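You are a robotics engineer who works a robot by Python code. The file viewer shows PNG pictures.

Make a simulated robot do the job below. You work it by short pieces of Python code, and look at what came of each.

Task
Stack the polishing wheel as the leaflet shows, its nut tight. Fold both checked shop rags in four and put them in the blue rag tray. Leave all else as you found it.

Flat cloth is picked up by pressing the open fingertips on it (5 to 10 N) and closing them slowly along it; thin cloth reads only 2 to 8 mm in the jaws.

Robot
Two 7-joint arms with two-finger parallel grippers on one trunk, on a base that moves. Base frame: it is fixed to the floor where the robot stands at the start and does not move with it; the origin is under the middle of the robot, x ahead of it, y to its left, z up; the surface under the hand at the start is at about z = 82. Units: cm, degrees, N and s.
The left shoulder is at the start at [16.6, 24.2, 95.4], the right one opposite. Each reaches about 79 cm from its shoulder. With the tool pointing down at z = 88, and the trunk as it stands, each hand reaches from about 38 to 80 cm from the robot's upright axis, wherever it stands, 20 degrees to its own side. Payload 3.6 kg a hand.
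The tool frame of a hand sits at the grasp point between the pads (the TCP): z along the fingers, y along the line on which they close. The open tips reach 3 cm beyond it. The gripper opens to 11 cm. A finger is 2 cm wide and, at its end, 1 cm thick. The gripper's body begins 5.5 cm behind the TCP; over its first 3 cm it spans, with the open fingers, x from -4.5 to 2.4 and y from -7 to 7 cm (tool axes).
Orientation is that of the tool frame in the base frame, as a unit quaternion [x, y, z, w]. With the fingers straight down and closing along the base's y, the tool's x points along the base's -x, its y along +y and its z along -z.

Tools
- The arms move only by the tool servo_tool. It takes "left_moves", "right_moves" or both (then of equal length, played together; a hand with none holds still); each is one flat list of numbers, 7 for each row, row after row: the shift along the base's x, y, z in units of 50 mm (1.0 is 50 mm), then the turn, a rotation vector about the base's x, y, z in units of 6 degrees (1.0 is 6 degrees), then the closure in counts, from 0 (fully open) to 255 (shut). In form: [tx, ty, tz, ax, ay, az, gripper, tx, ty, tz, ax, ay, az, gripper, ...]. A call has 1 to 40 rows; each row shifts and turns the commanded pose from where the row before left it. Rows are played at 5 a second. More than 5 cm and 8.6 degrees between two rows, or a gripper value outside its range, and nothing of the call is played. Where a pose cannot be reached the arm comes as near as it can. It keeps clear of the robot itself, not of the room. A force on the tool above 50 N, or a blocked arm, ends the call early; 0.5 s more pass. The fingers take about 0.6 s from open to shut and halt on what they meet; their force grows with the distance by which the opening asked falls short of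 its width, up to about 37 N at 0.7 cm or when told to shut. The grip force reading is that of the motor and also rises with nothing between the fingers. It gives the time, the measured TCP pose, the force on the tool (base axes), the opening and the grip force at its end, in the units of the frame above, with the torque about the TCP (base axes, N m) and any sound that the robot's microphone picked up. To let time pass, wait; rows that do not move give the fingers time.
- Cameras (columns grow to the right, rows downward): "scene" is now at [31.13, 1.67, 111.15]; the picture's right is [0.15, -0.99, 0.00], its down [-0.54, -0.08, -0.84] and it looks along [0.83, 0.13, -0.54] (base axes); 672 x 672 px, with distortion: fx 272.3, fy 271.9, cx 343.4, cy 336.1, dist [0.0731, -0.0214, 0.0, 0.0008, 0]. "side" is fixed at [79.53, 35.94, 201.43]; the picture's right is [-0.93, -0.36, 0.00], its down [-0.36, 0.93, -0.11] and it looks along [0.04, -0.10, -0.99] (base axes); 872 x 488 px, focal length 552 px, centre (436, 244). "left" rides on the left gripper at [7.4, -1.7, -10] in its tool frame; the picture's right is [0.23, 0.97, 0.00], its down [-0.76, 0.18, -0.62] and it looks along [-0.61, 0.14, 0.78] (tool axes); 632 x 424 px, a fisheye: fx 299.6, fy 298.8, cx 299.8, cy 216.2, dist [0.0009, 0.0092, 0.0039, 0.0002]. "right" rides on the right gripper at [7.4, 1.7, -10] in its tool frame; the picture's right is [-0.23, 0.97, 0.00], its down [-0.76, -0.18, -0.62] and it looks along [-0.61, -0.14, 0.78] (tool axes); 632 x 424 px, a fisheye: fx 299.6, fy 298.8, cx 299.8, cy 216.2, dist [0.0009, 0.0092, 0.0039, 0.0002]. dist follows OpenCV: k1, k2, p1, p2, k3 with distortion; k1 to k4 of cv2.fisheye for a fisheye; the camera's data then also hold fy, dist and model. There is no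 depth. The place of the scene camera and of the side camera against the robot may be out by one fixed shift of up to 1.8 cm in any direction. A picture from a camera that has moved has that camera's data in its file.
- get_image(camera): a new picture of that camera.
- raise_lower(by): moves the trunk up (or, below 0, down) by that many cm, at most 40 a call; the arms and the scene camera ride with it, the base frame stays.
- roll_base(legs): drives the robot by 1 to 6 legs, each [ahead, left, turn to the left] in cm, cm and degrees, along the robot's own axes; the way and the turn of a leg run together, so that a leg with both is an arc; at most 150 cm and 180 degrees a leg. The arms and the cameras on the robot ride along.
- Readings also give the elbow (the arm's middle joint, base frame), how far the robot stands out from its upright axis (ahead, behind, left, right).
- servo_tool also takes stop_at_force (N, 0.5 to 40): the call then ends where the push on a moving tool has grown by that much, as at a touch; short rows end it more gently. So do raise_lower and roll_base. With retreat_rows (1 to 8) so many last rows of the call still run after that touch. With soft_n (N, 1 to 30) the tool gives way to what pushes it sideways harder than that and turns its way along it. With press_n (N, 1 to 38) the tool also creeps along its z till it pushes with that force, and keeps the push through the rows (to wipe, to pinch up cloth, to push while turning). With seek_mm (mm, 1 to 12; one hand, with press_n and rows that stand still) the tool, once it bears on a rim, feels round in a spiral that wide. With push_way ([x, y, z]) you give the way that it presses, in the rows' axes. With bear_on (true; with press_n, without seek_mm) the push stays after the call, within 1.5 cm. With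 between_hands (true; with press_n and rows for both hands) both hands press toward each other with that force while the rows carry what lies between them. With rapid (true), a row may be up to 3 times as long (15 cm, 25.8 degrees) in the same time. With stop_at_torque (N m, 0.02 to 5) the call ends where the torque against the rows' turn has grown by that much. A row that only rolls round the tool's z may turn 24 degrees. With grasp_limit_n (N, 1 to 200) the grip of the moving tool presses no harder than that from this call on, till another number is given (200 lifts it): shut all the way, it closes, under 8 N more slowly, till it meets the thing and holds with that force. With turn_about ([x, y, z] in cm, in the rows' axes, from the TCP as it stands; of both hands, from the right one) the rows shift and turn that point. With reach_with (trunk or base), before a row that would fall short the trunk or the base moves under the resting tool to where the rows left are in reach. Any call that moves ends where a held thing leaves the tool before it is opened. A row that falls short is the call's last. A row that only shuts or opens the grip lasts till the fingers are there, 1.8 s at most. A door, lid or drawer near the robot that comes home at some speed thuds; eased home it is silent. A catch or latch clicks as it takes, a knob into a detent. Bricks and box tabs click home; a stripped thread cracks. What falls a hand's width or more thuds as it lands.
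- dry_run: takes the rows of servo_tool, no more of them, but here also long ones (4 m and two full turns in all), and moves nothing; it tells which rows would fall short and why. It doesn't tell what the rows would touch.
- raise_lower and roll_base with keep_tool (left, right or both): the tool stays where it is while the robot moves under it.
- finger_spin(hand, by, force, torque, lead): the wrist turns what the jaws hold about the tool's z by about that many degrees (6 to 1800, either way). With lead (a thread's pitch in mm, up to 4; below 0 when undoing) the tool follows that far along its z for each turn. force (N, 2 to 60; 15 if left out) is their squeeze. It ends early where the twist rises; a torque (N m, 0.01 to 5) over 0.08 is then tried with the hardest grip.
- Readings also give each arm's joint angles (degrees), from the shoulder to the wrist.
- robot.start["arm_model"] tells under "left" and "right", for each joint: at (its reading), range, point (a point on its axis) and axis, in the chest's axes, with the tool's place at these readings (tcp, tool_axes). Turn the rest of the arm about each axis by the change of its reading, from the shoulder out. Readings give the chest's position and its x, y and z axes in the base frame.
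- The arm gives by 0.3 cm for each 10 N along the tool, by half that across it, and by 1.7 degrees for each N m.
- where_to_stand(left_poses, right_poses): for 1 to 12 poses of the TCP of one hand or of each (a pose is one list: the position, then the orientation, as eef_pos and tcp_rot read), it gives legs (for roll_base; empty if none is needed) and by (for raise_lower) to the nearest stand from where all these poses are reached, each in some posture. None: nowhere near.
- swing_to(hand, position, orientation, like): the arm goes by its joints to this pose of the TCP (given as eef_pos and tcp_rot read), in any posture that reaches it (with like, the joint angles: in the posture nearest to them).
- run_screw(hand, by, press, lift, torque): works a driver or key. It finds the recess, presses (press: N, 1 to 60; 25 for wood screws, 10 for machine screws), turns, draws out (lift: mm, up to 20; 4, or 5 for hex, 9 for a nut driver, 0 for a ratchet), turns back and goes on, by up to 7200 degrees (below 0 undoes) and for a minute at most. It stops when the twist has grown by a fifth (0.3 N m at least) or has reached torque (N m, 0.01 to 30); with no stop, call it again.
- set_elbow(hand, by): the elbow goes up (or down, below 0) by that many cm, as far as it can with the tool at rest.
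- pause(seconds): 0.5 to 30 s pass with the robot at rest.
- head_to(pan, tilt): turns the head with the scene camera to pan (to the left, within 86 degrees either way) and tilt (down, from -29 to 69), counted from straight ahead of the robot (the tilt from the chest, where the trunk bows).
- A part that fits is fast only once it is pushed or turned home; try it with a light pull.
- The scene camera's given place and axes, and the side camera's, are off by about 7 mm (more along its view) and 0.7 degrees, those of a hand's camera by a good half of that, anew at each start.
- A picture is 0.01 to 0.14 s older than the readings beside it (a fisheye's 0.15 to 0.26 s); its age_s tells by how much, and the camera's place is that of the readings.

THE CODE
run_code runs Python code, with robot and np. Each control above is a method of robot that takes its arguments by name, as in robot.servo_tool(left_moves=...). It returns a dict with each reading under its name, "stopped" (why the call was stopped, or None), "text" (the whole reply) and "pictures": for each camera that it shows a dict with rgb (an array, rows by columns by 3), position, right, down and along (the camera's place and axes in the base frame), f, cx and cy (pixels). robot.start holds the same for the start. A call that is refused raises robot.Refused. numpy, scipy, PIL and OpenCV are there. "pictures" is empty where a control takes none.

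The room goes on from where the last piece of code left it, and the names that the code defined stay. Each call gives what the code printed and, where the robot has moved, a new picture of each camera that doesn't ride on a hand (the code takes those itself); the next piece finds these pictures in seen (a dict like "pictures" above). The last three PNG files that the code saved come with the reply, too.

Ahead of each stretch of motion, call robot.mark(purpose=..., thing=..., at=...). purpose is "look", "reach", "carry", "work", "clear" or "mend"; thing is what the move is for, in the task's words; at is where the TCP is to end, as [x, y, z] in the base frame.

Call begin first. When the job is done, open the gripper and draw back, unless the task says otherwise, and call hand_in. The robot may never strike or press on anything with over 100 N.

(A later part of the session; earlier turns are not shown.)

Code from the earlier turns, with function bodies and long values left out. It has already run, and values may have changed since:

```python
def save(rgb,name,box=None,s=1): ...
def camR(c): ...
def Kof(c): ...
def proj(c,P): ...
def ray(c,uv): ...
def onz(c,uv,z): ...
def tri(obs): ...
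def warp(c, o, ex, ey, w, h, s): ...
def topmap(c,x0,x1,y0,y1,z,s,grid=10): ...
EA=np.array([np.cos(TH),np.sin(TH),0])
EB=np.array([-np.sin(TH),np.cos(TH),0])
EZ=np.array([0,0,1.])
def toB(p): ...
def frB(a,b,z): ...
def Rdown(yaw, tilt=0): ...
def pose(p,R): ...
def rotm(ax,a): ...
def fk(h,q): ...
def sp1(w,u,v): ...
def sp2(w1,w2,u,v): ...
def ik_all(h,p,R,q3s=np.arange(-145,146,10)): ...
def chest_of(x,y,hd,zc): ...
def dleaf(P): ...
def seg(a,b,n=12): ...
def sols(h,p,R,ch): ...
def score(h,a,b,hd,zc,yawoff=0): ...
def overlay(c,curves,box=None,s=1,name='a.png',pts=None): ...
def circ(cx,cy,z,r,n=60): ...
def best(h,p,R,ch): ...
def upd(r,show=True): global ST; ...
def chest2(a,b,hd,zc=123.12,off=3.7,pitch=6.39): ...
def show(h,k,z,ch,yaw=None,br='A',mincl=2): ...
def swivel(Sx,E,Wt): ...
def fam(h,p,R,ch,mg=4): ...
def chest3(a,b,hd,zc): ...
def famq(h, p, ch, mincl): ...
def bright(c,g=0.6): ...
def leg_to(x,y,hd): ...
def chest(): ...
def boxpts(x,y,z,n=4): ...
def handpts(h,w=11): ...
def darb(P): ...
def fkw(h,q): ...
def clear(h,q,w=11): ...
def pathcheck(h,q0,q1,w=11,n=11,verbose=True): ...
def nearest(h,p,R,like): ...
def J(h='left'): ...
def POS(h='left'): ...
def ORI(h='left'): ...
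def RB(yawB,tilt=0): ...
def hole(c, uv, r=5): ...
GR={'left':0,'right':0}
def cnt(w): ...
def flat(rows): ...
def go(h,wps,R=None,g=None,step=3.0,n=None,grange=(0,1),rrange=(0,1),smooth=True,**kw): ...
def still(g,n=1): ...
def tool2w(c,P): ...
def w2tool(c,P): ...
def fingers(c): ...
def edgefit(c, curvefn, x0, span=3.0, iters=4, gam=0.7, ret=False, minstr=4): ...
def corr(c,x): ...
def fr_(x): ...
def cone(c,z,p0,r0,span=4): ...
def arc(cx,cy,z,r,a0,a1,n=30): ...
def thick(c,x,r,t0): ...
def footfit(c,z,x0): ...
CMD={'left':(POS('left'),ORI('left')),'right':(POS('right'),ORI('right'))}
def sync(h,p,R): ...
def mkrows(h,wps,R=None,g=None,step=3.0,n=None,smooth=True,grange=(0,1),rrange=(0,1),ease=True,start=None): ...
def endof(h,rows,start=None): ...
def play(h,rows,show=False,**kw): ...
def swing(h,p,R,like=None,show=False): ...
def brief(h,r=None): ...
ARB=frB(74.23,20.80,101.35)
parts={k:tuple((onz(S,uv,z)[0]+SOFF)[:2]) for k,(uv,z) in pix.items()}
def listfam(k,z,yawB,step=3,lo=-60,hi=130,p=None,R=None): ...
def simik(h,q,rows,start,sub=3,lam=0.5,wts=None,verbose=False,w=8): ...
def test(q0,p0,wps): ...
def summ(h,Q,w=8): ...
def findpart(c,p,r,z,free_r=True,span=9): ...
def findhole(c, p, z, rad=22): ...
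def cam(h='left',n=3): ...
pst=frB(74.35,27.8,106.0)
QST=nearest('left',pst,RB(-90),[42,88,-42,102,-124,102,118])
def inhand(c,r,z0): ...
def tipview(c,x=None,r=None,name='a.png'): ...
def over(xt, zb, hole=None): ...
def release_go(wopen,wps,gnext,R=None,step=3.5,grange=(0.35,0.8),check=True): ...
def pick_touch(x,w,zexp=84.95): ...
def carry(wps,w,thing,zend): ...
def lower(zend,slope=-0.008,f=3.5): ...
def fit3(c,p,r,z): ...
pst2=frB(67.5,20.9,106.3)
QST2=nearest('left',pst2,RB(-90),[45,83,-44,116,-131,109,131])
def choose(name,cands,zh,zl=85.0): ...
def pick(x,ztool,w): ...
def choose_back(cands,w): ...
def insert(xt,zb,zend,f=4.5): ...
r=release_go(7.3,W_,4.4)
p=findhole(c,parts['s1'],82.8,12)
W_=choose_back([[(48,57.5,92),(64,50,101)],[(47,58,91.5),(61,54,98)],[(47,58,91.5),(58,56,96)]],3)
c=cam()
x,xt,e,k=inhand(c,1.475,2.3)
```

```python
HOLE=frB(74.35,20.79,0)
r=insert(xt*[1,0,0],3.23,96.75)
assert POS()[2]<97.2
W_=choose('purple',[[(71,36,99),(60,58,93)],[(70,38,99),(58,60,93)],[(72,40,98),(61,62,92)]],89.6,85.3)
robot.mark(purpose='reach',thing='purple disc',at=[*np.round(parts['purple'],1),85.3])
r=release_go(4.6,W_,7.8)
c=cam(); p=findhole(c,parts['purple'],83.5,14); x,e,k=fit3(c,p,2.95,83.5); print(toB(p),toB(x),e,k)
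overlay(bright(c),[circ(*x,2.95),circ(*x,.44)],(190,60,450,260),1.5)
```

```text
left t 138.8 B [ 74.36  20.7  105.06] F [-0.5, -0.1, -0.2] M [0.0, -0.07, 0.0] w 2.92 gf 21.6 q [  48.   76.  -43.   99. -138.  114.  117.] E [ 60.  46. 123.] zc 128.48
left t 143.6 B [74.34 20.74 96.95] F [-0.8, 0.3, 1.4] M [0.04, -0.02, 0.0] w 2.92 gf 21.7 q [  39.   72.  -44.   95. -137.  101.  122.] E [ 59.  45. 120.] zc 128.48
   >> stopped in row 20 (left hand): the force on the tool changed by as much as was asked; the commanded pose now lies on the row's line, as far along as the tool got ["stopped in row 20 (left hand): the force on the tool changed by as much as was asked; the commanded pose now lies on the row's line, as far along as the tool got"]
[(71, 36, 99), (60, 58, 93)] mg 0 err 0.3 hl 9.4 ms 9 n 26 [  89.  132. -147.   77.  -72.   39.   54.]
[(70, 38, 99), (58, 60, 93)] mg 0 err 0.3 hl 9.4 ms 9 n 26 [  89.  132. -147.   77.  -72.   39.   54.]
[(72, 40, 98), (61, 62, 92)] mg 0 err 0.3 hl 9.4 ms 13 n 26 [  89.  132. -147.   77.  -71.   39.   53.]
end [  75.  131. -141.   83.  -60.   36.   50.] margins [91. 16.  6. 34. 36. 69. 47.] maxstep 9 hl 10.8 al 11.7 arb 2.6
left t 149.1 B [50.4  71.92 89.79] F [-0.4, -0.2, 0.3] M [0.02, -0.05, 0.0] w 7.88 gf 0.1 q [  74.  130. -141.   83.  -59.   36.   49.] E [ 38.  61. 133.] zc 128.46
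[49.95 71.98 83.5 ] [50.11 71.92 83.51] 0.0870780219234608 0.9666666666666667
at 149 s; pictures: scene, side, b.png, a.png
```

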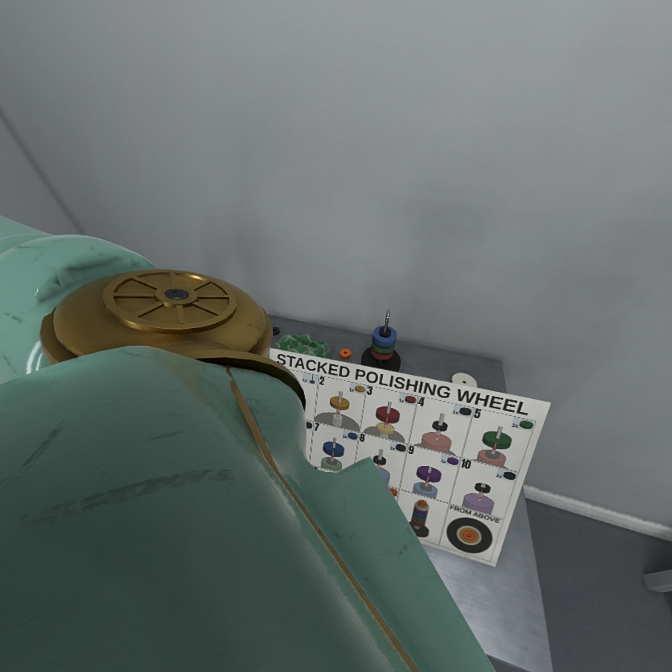

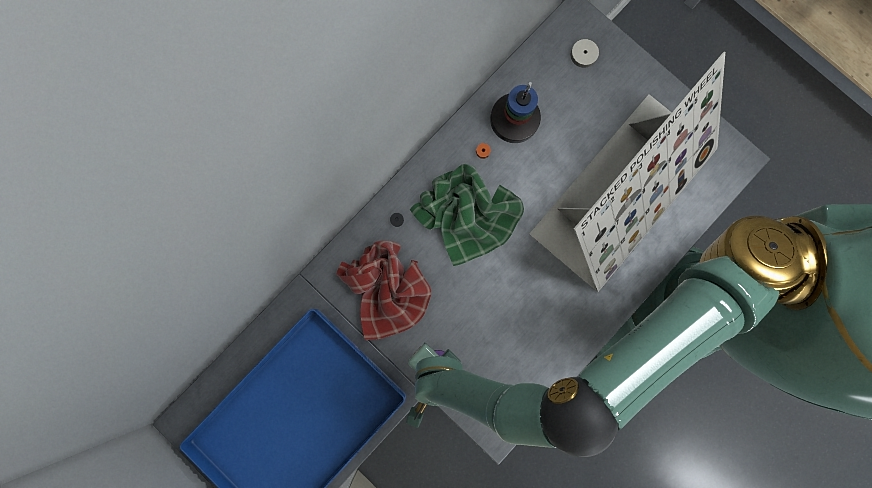

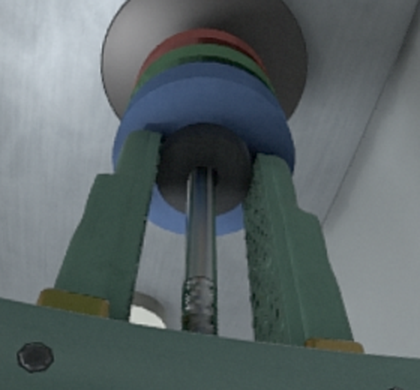

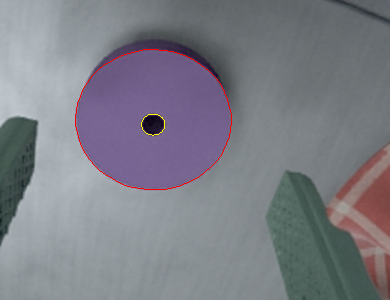

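```python
pick(x,1.8,7.6)
W_=choose_back([[(54,67,92),(61,56,98)],[(53,68,92),(57,62,96)],[(51.5,70,92)]],6)
carry(W_,6,'purple disc',98)
c=cam(); x,xt,e,k=inhand(c,2.95,1.78); print(xt,e,k); tipview(c,x,2.95)
```

```text
left t 150.4 B [50.16 71.94 85.53] F [-0.5, 0.0, 0.2] M [0.0, -0.06, 0.0] w 7.56 gf 0.2 q [  89.  133. -146.   77.  -73.   40.   53.] E [ 36.  62. 128.] zc 128.46
left t 151.4 B [50.15 71.99 85.49] F [-0.6, -0.2, 0.1] M [0.02, -0.09, 0.0] w 5.87 gf 21.2 q [  89.  133. -147.   76.  -73.   40.   53.] E [ 36.  62. 128.] zc 128.46
[(54, 67, 92), (61, 56, 98)] mg 4 hl 16.2 swing 8.3 [  51.  128. -103.  109.  -84.   43.   94.]
[(53, 68, 92), (57, 62, 96)] mg 4 hl 20.6 swing 7.0 [  58.  131. -116.  103.  -79.   39.   81.]
[(51.5, 70, 92)] mg 5 hl 20.6 swing 3.0 [  73.  135. -133.   89.  -73.   41.   59.]
end [  58.  131. -116.  103.  -79.   39.   81.] margins [ 85.  12.   4.  41.  85. 123.  91.] maxstep 7 hl 20.6 al 20.6 arb 39.4 {'hl': 14.0, 'al': 14.9, 'arb': 6.3, 'wall': 4.7, 'z': 93.0}
left t 153.6 B [56.94 61.95 95.97] F [-0.4, 0.0, -0.1] M [0.0, -0.04, -0.01] w 5.87 gf 20.2 q [  57.  131. -116.  104.  -78.   39.   82.] E [ 40.  60. 138.] zc 128.52
left t 155.8 B [ 74.31  27.78 106.  ] F [-0.6, -0.1, -0.2] M [0.02, -0.08, -0.01] w 5.87 gf 20.6 q [  42.   91.  -45.  103. -122.  100.  118.] E [ 57.  51. 128.] zc 128.51
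[-0.23 -0.02  2.09] 0.14967246448279706 0.8333333333333334
box (251, 221, 295, 267) tip px 273.27 251.03
at 156 s; pictures: scene, side, a.png
```

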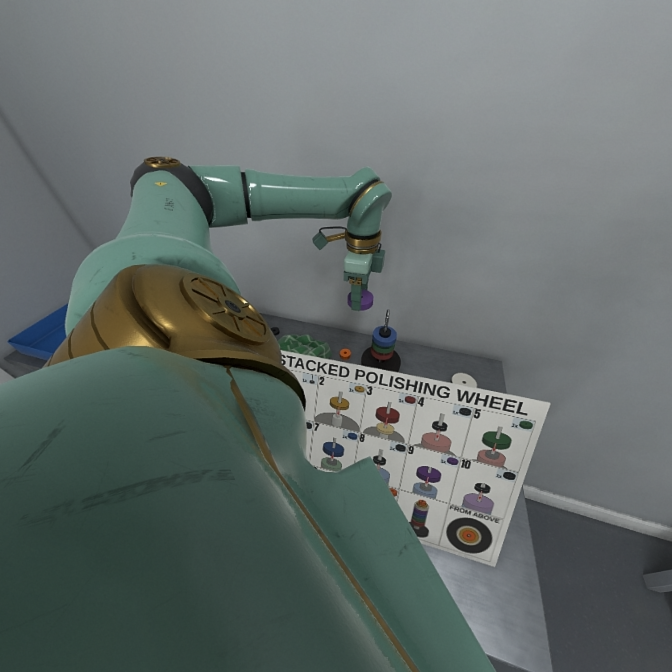

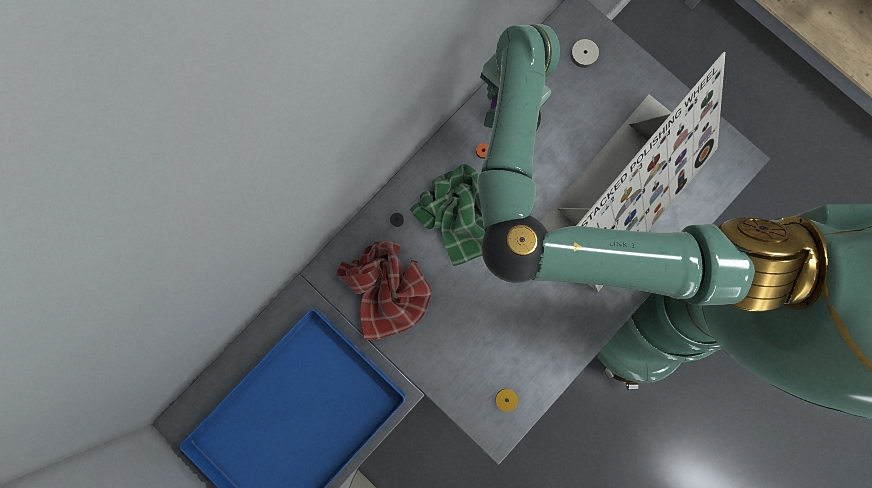

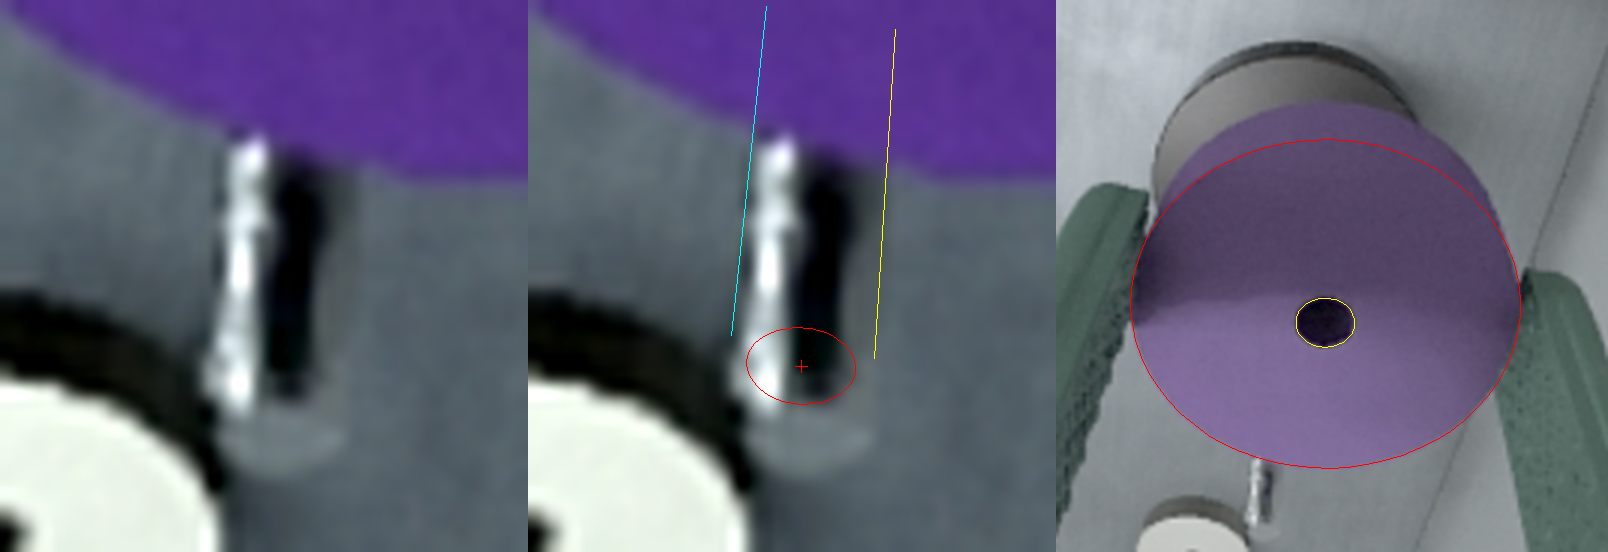

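```python
c1=cam(); print(c1['age_s'], c1['raw']['position'], c['raw']['position'], c['age_s'])
r=upd(robot.pause(seconds=0.5),False); brief('left',r)
c=cam(); x,xt,e,k=inhand(c,2.95,2.0); print(xt,e,k,c['raw']['position']); tipview(c,x,2.95); tipview(c1,name='b.png')
```

```text
0.207 [ 80.35   5.53 116.05] [ 80.35   5.53 116.05] 0.207
left t 156.3 B [ 74.31  27.83 105.98] F [-0.6, 0.1, -0.1] M [-0.01, -0.07, -0.01] w 5.87 gf 20.5 q [  42.   91.  -45.  103. -122.  100.  118.] E [ 57.  51. 128.] zc 128.51
[-0.23 -0.02  2.09] 0.10352004622786912 0.8 [ 80.38   5.58 116.03]
box (251, 221, 295, 267) tip px 273.35 251.66
box (251, 221, 295, 267) tip px 273.27 251.03
at 156 s; pictures: scene, side, a.png, b.png
```

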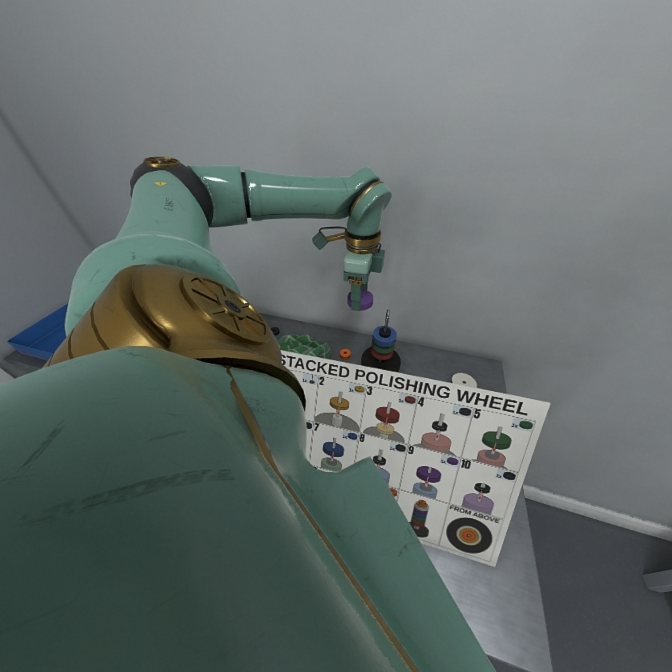

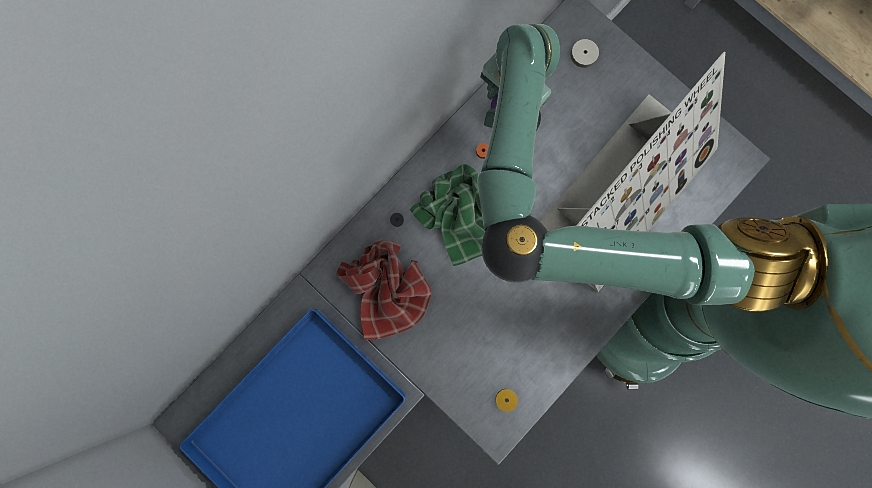

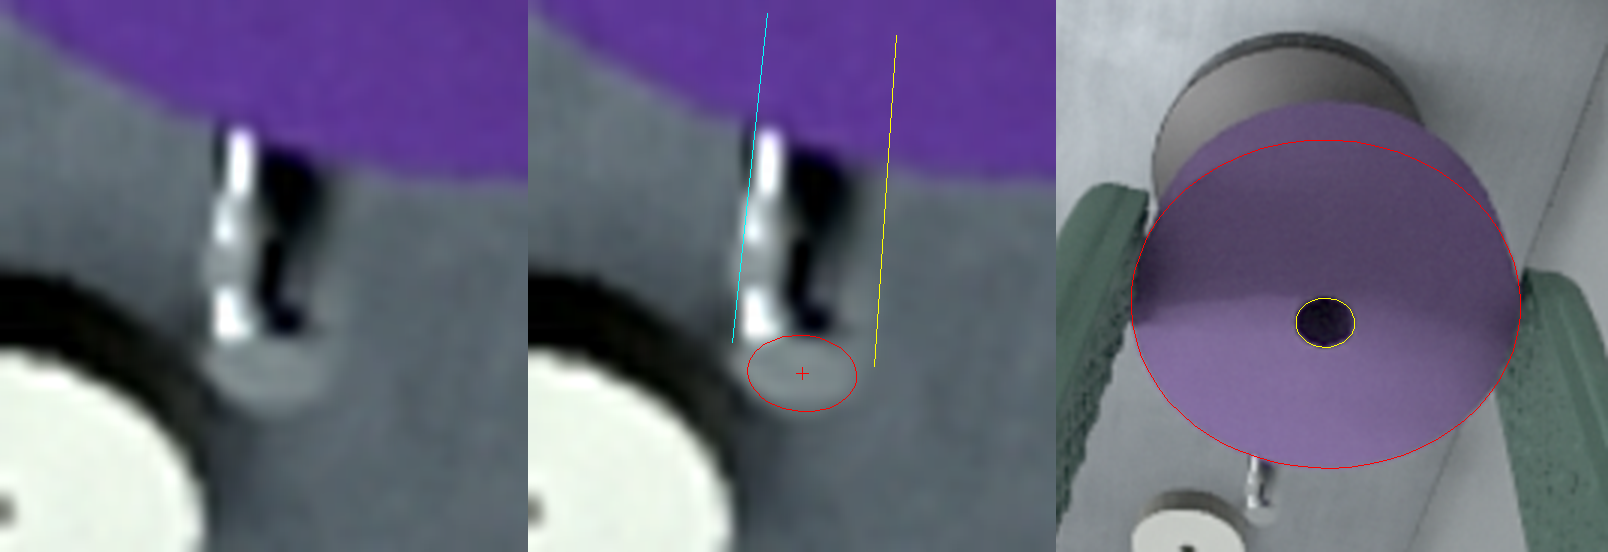

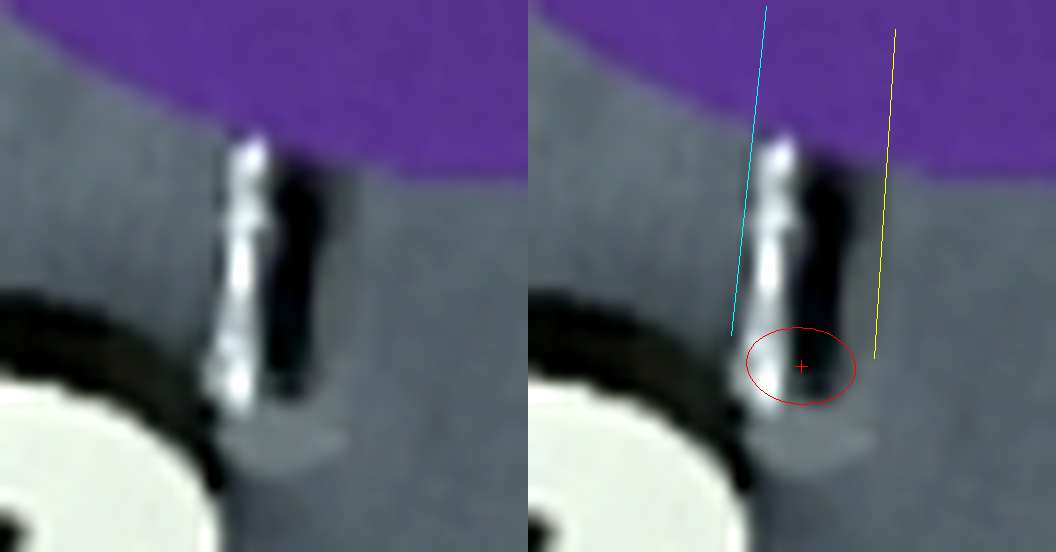

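```python
r=insert(xt*[1,0,0],3.69,98.45)
assert POS()[2]<98.9
p=CMD['left'][0]; ph=np.array([*parts['s4'],89.0]); pl=np.array([*parts['s4'],85.0])
for yaw in (-10,-22):
    rows=mkrows('left',[p+1.2*EB+1.5*EZ,frB(74,30,100.5),frB(74.5,44,96),frB(76.5,52.5,91.5),ph],RB(yaw),step=3,rrange=(.2,.8)); rows+=mkrows('left',[pl],step=1.5,start=endof('left',rows))
    Q=simik('left',J(),rows,CMD['left']); print(summ('left',Q[3:],4.4),'wall',min(clear('left',q,4.4)['wall'] for q in Q)-0.8, np.linalg.norm(fkw('left',Q[-1])[0]-pl))
```

```text
left t 157.5 B [ 74.37  20.99 105.48] F [-0.5, -0.1, -0.3] M [0.01, -0.06, 0.0] w 5.87 gf 20.3 q [  49.   77.  -44.  100. -137.  114.  117.] E [ 59.  46. 123.] zc 128.51
left t 161.4 B [74.34 21.04 98.44] F [-0.5, -0.2, -0.1] M [0.03, -0.07, 0.01] w 5.87 gf 21.3 q [  38.   73.  -41.   96. -137.  103.  121.] E [ 59.  45. 120.] zc 128.56
end [ 26.  84. -80.  48. -61.  53. 148.] margins [91. 43. 67. 43. 36. 66.  1.] maxstep 6 hl 15.5 al 11.5 arb 3.5 wall 2.2469771771741707 0.05915279109424244
end [ 25.  84. -80.  48. -61.  53. 136.] margins [91. 43. 67. 43. 39. 69. 12.] maxstep 7 hl 16.2 al 11.5 arb 4.2 wall 2.2182048694316423 0.059152791094200345
at 161 s; pictures: scene, side, b.png
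```

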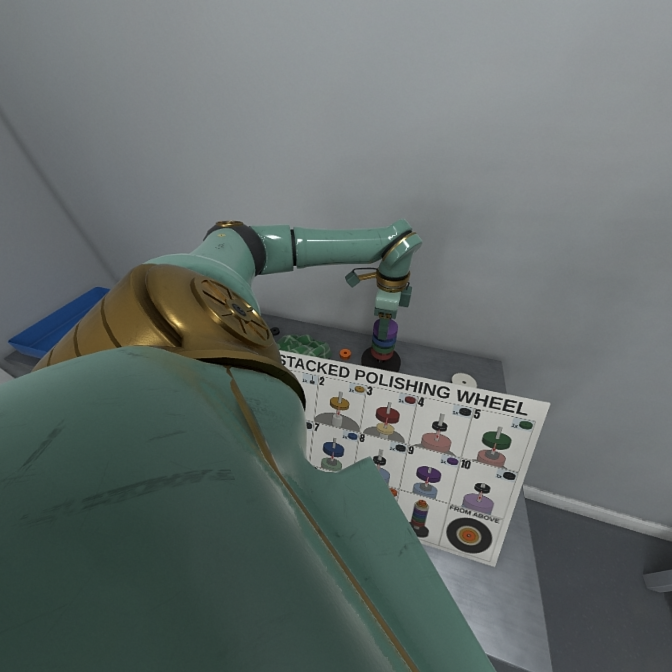

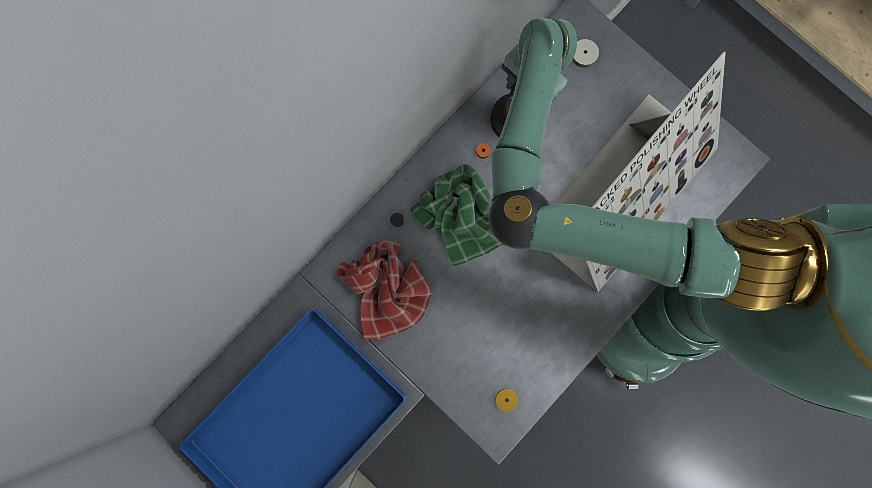

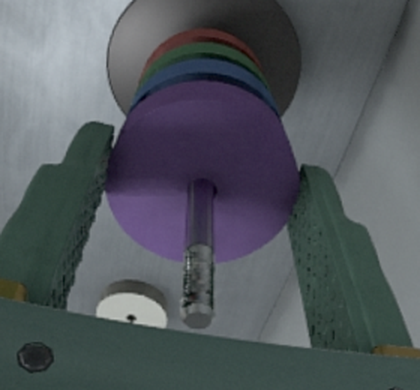

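```python
robot.mark(purpose='reach',thing='black spacer',at=list(pl.round(1)))
rows=still(cnt(7.3),2); GR['left']=cnt(7.3)
rows+=mkrows('left',[p+1.2*EB+1.5*EZ,frB(74,30,100.5),frB(74.5,44,96),frB(76.3,52.5,91.5),ph-0.5*EA],RB(-20),cnt(4.2),step=3,rrange=(.2,.8),grange=(.35,.8)); rows+=still(cnt(4.2),1)
r=play('left',rows)
c=cam(); p=findhole(c,parts['s4'],82.7,12); x,e,k=fit3(c,p,1.475,82.7); print(toB(p),toB(x),e,k)
overlay(bright(c),[circ(*x,1.475),circ(*x,.44),np.array([frB(85.2,b,81.8) for b in range(40,70,3)])],None,1.5)
```

```text
left t 166.4 B [77.43 55.28 89.  ] F [-0.6, 0.0, 0.2] M [0.01, -0.09, 0.0] w 4.25 gf 0.1 q [ 24.  92. -78.  58. -64.  53. 142.] E [ 56.  52. 127.] zc 128.56
[77.83 55.11 82.7 ] [77.8  55.39 82.61] 0.10137134317948313 0.9
at 166 s; pictures: scene, side, a.png
```

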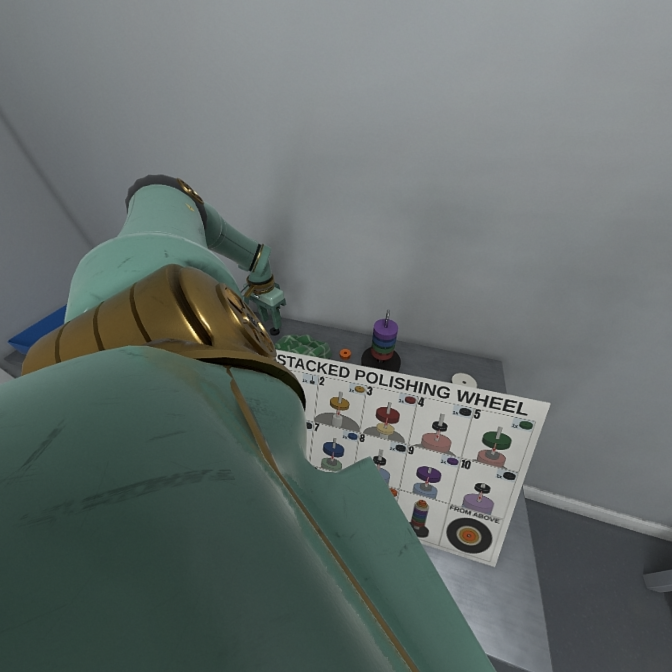

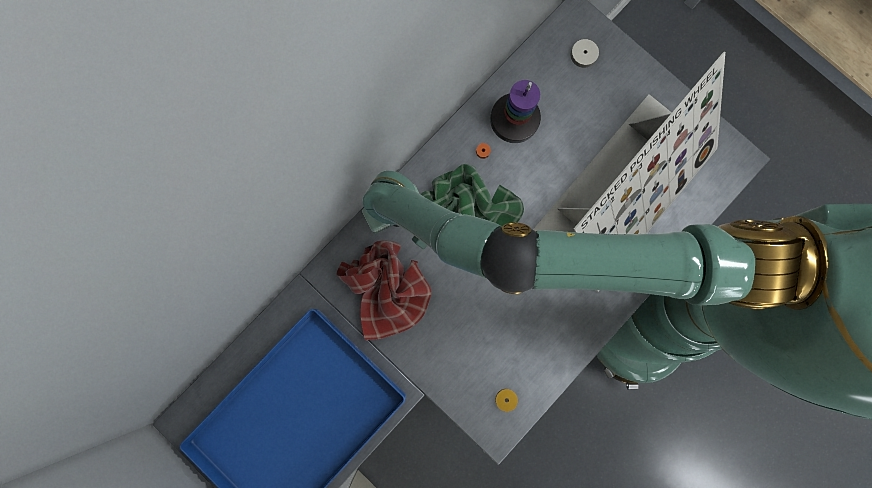

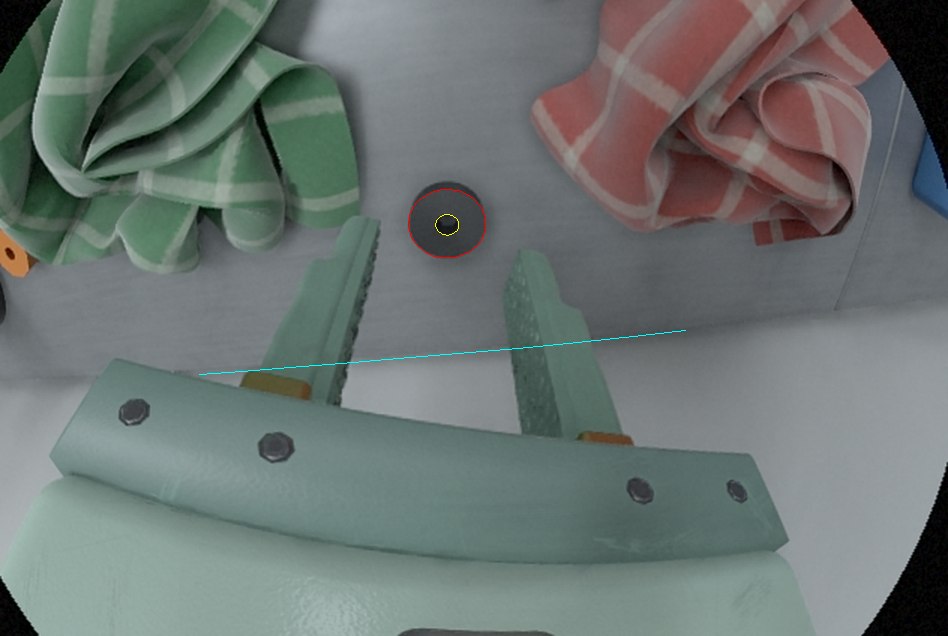

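```python
pick(x,2.33,3.9)
p=CMD['left'][0]
robot.mark(purpose='carry',thing='black spacer',at=list(frB(74.3,20.7,99.4).round(1)))
rows=mkrows('left',[p+[0,0,3.5]-0.5*EA,frB(74,51,94)],None,step=3); Q=simik('left',J(),rows,CMD['left'])
pc_=pathcheck('left',Q[-1],QST,3,verbose=False); print(pc_); assert pc_['wall']>3 and pc_['arb']>3 and pc_['z']>89
play('left',rows); swing('left',pst,RB(-90),QST); upd(robot.pause(seconds=0.5),False)
c=cam(); x,xt,e,k=inhand(c,1.475,2.3); print(xt,e,k); tipview(c,x,1.475)
```

```text
left t 167.5 B [77.9  55.39 84.96] F [-0.6, 0.1, 0.2] M [-0.01, -0.07, 0.01] w 3.96 gf 0.1 q [ 24.  83. -77.  48. -62.  54. 138.] E [ 56.  50. 123.] zc 128.56
left t 168.2 B [77.85 55.41 84.99] F [0.2, -0.1, 1.8] M [0.02, -0.04, 0.0] w 2.84 gf 20.6 q [ 23.  84. -78.  49. -62.  53. 138.] E [ 56.  50. 123.] zc 128.57
{'hl': 16.6, 'al': 15.0, 'arb': 5.8, 'wall': 3.8, 'z': 91.0}
left t 169.7 B [74.06 51.03 94.04] F [-0.5, 0.0, 0.2] M [0.01, -0.05, 0.0] w 2.84 gf 20.2 q [ 26. 105. -76.  83. -73.  48. 160.] E [ 54.  53. 134.] zc 128.49
left t 171.4 B [ 74.35  27.79 106.07] F [-0.4, -0.1, 0.0] M [0.01, -0.05, 0.0] w 2.84 gf 19.9 q [  38.   91.  -40.  103. -122.  100.  117.] E [ 57.  51. 128.] zc 128.46
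[-0.14 -0.03  2.38] 0.13632828165386568 0.9166666666666666
box (250, 221, 294, 267) tip px 272.83 251.43
at 172 s; pictures: scene, side, a.png
```

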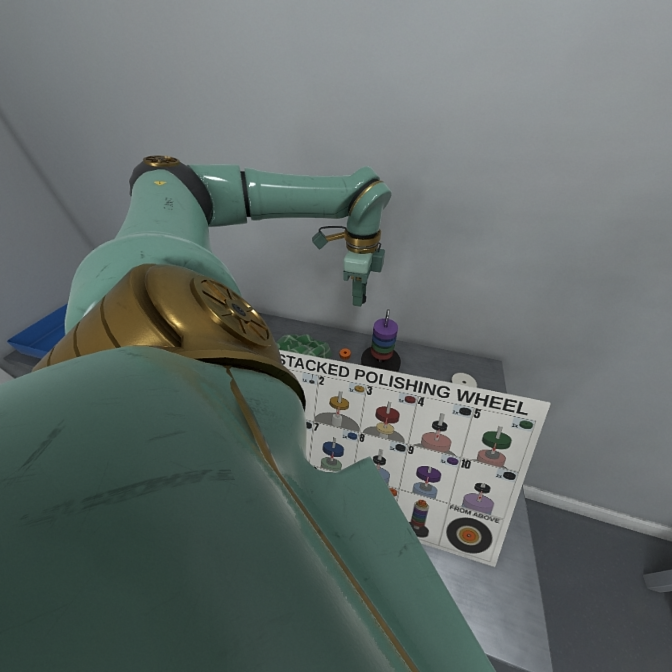

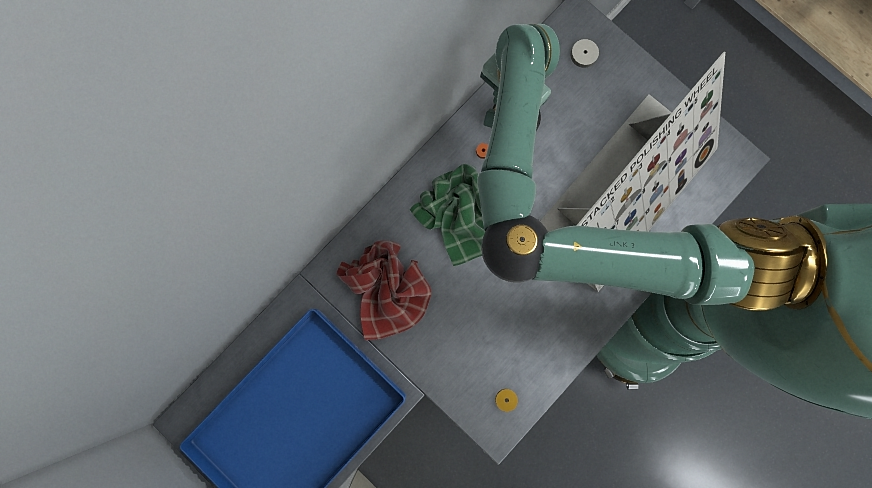

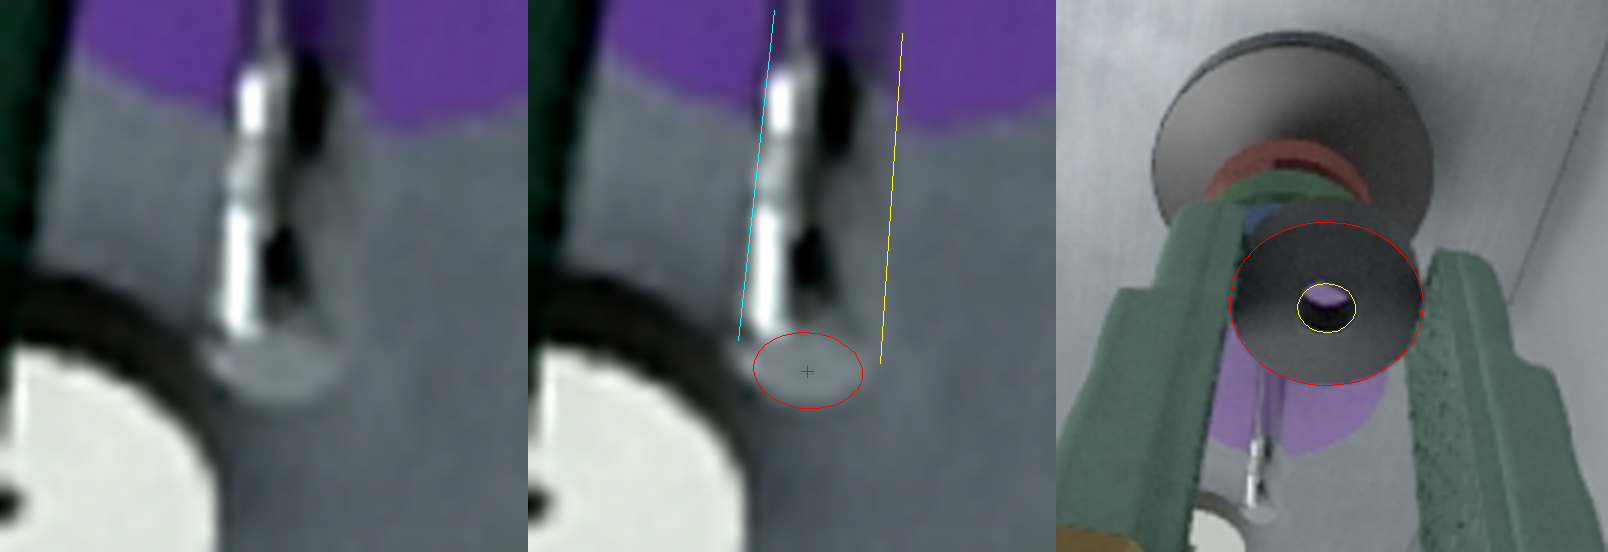

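```python
r=insert(xt*[1,0,0],3.2,99.55)
assert POS()[2]<100
p=CMD['left'][0]; pw=np.array([*parts['white'],85.1]); phw=pw+[0,0,4.8]
pex=frB(74,14.5,103.5)
rows_ex=mkrows('left',[p-1.0*EB+2*EZ,pex],RB(-90),step=3); Qe=simik('left',J(),rows_ex,CMD['left'])
for like in ([80,35,-105,55,-105,72,140],[90,30,-125,55,-90,62,140]):
    qh=nearest('left',phw,RB(-90),like); print(qh.round(0),pathcheck('left',Qe[-1],qh,8,n=15,verbose=False))
    st=(phw,RB(-90)); rows=mkrows('left',[pw],start=st); Q=simik('left',qh,rows,st); print(summ('left',Q))
    st=(pw,RB(-90)); rows=mkrows('left',[pw+[0,0,4],frB(71,2,96),frB(68,7,103)],start=st); Q=simik('left',Q[-1],rows,st); print(summ('left',Q,6))
    print(pathcheck('left',Q[-1],QST2,6,n=15,verbose=False))
```

```text
left t 173.1 B [ 74.34  20.89 104.99] F [-0.5, -0.2, 0.0] M [0.02, -0.05, 0.0] w 2.84 gf 19.7 q [  46.   76.  -40.  100. -138.  115.  117.] E [ 59.  46. 123.] zc 128.46
left t 176.4 B [74.34 20.92 99.53] F [-0.8, -0.1, 0.0] M [0.01, -0.06, 0.0] w 2.84 gf 20.0 q [  39.   73.  -40.   97. -138.  106.  120.] E [ 59.  45. 121.] zc 128.46
[  82.   35. -109.   59. -106.   74.  140.] {'hl': 14.0, 'al': 7.6, 'arb': 3.3, 'wall': 5.0, 'z': 86.7}
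end [  76.   30. -108.   49. -104.   70.  137.] margins [90. 53. 38. 47. 59. 91. 32.] maxstep 4 hl 17.2 al 6.9 arb 11.2
end [ 103.   58. -113.   99. -114.   88.  151.] margins [67. 55. 34. 45. 50. 76. 21.] maxstep 9 hl 9.8 al 7.9 arb 8.8
{'hl': 8.2, 'al': 11.3, 'arb': 2.2, 'wall': 11.0, 'z': 98.7}
[  90.   31. -127.   59.  -88.   65.  141.] {'hl': 12.2, 'al': 7.8, 'arb': 3.6, 'wall': 5.0, 'z': 85.7}
end [  82.   27. -125.   49.  -86.   62.  138.] margins [ 82.  50.  20.  47.  76. 100.  31.] maxstep 4 hl 17.2 al 8.6 arb 11.2
end [ 118.   52. -135.   99.  -99.   73.  155.] margins [52. 52. 12. 45. 65. 91. 17.] maxstep 9 hl 9.8 al 9.7 arb 8.8
{'hl': 5.8, 'al': 11.3, 'arb': 2.4, 'wall': 11.0, 'z': 97.5}
at 176 s; pictures: scene, side, b.png
```

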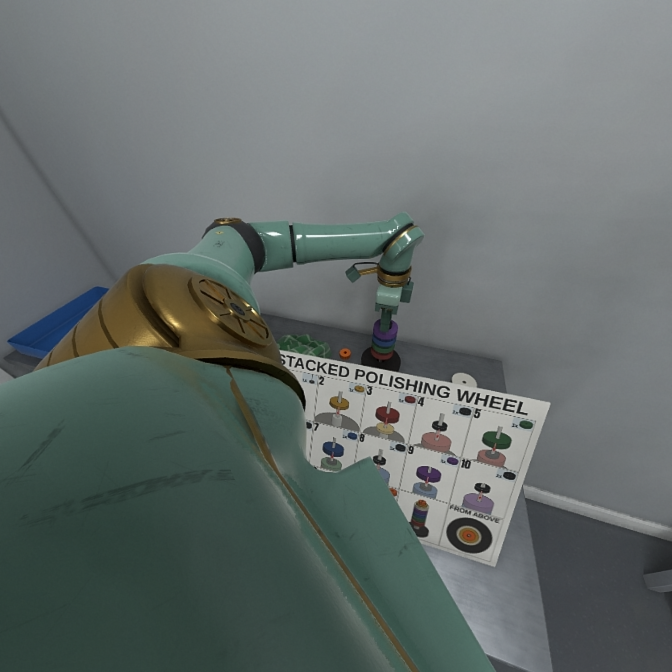

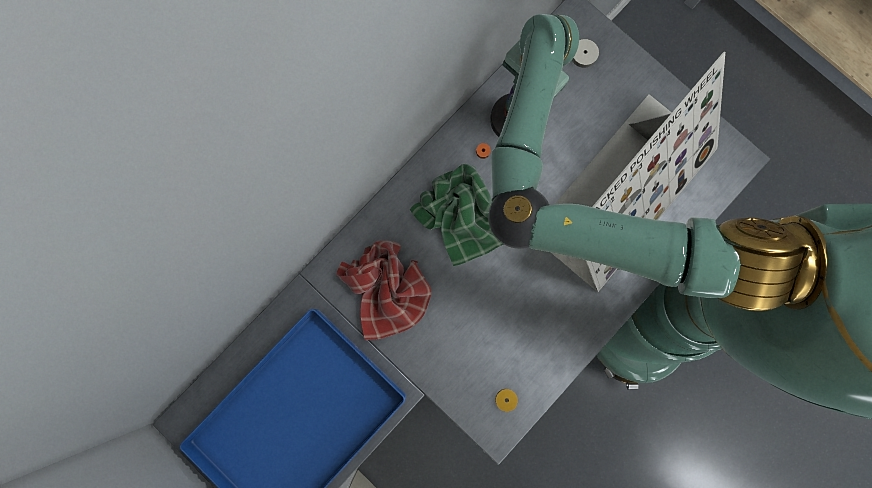

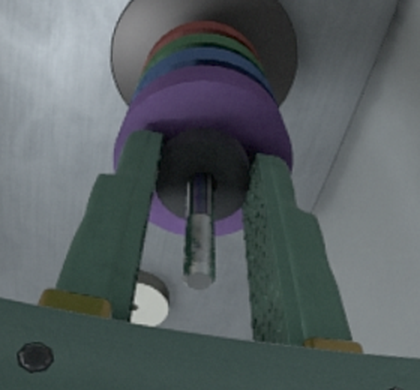

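```python
ZST=97.0
def darb(P):
    P=np.atleast_2d(P); r=np.hypot(P[:,0]-ARB[0],P[:,1]-ARB[1])
    d1=np.hypot(np.clip(r-.5,0,None),np.clip(P[:,2]-ARB[2],0,None)); d2=np.hypot(np.clip(r-3,0,None),np.clip(P[:,2]-ZST,0,None))
    return np.minimum(d1,d2)
pex=frB(73.6,10.5,102.5)
robot.mark(purpose='reach',thing='white disc',at=list(pw.round(1)))
rows=still(cnt(4.4),2); GR['left']=cnt(4.4)
rows+=mkrows('left',[p-1.0*EB+2*EZ,frB(74.1,15,103),pex],RB(-90),cnt(7.8),step=3,grange=(.3,1))
Qe=simik('left',J(),rows,CMD['left']); qh=nearest('left',phw,RB(-90),[85,33,-115,57,-100,70,140]); pc_=pathcheck('left',Qe[-1],qh,8,n=15,verbose=False); print(pc_); assert pc_['al']>4 and pc_['arb']>3
r=play('left',rows)
r=swing('left',phw,RB(-90),qh); upd(robot.pause(seconds=0.5),False)
c=cam(); p=findhole(c,parts['white'],83.3,14); x,e,k=fit3(c,p,2.95,83.3); print(toB(p),toB(x),e,k)
overlay(bright(c,.9),[circ(*x,2.95),circ(*x,.44)],(190,60,450,260),1.5)
```

```text
{'hl': 12.9, 'al': 7.3, 'arb': 5.7, 'wall': 5.4, 'z': 86.7}
left t 178.5 B [ 73.64  10.45 102.44] F [-0.7, -0.1, 0.1] M [0.01, -0.08, 0.0] w 7.85 gf 0.0 q [  59.   58.  -52.   90. -149.  119.  121.] E [ 62.  37. 119.] zc 128.47
left t 180.6 B [72.91 -0.96 89.91] F [-0.5, 0.0, 0.2] M [0.01, -0.06, 0.0] w 7.85 gf 0.2 q [  85.   34. -114.   59. -101.   72.  141.] E [ 62.  22. 123.] zc 128.54
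[72.89 -1.08 83.3 ] [73.01 -0.92 83.42] 0.08321796251060337 0.9666666666666667
at 181 s; pictures: scene, side, a.png
```

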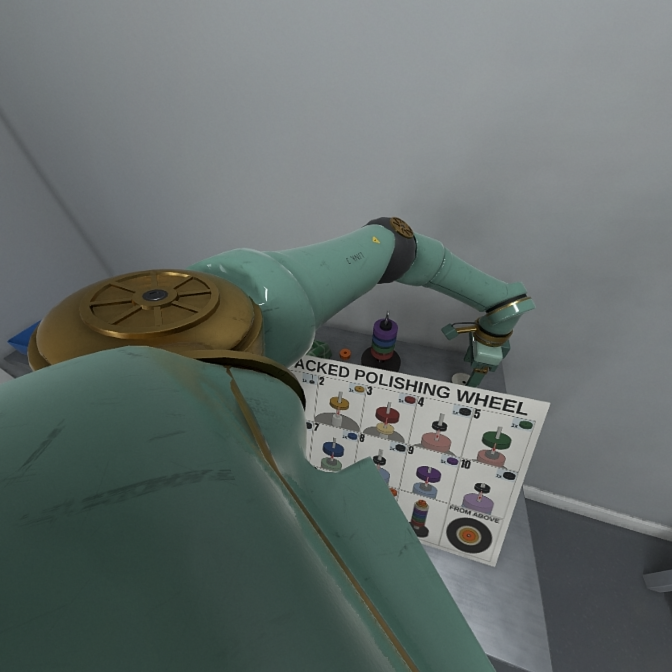

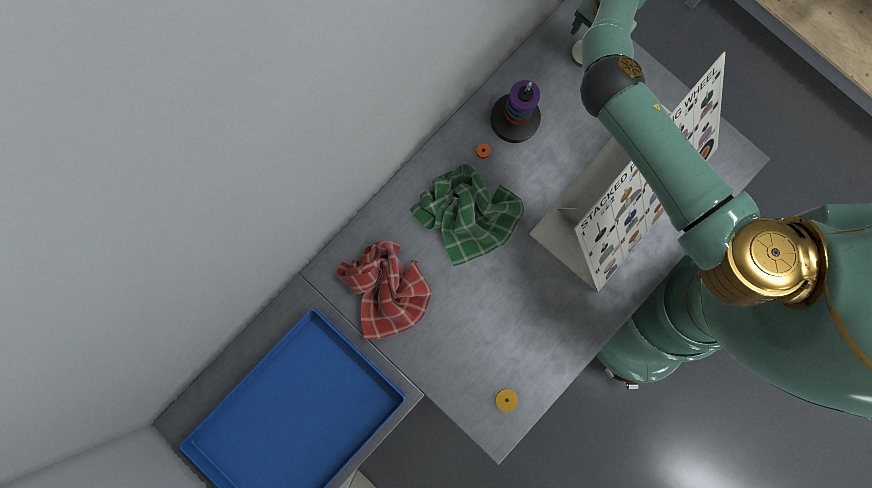

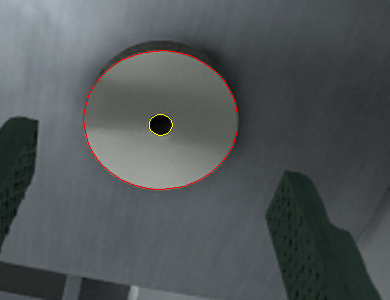

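```python
pick(x,1.8,7.5)
robot.mark(purpose='carry',thing='white disc',at=list(frB(74.3,20.7,100.5).round(1)))
p=CMD['left'][0]
rows=mkrows('left',[p+[0,0,4],frB(71,2,96),frB(67.5,7.5,104)],None,step=3.2); Q=simik('left',J(),rows,CMD['left']); print(summ('left',Q,6))
play('left',rows)
pc_=pathcheck('left',J(),QST2,6,n=15,verbose=False); print(pc_); assert pc_['hl']>4 and pc_['al']>4 and pc_['arb']>2
swing('left',pst2,RB(-90),QST2); upd(robot.pause(seconds=0.5),False)
c=cam(); x,xt,e,k=inhand(c,2.95,1.78); print(xt,e,k); tipview(c,x,2.95)
```

```text
left t 182.5 B [72.95 -0.99 85.18] F [-0.5, -0.2, 0.4] M [0.03, -0.06, 0.0] w 7.52 gf 0.1 q [  78.   30. -112.   50. -100.   68.  138.] E [ 60.  20. 119.] zc 128.54
left t 183.7 B [72.94 -0.94 85.21] F [-0.4, -0.1, 0.2] M [0.02, -0.05, 0.0] w 5.9 gf 20.8 q [  78.   30. -112.   50. -100.   68.  138.] E [ 60.  20. 119.] zc 128.54
end [ 108.   58. -119.  102. -111.   86.  153.] margins [62. 55. 28. 42. 53. 78. 19.] maxstep 9 hl 9.3 al 8.7 arb 8.5
left t 186.1 B [ 67.51   7.5  104.01] F [-0.4, -0.2, -0.1] M [0.03, -0.04, 0.0] w 5.9 gf 21.1 q [ 109.   58. -119.  102. -111.   86.  152.] E [ 63.  35. 132.] zc 128.49
{'hl': 7.5, 'al': 11.5, 'arb': 2.4, 'wall': 11.5, 'z': 99.3}
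left t 188.6 B [ 67.47  20.95 106.28] F [-0.4, -0.2, 0.1] M [0.02, -0.05, 0.0] w 5.9 gf 20.9 q [  44.   84.  -42.  116. -130.  109.  132.] E [ 58.  48. 126.] zc 128.57
[ 0.02 -0.02  1.77] 0.16127691446615072 0.8666666666666667
box (388, 154, 432, 200) tip px 410.98 184.23
at 189 s; pictures: scene, side, a.png
```

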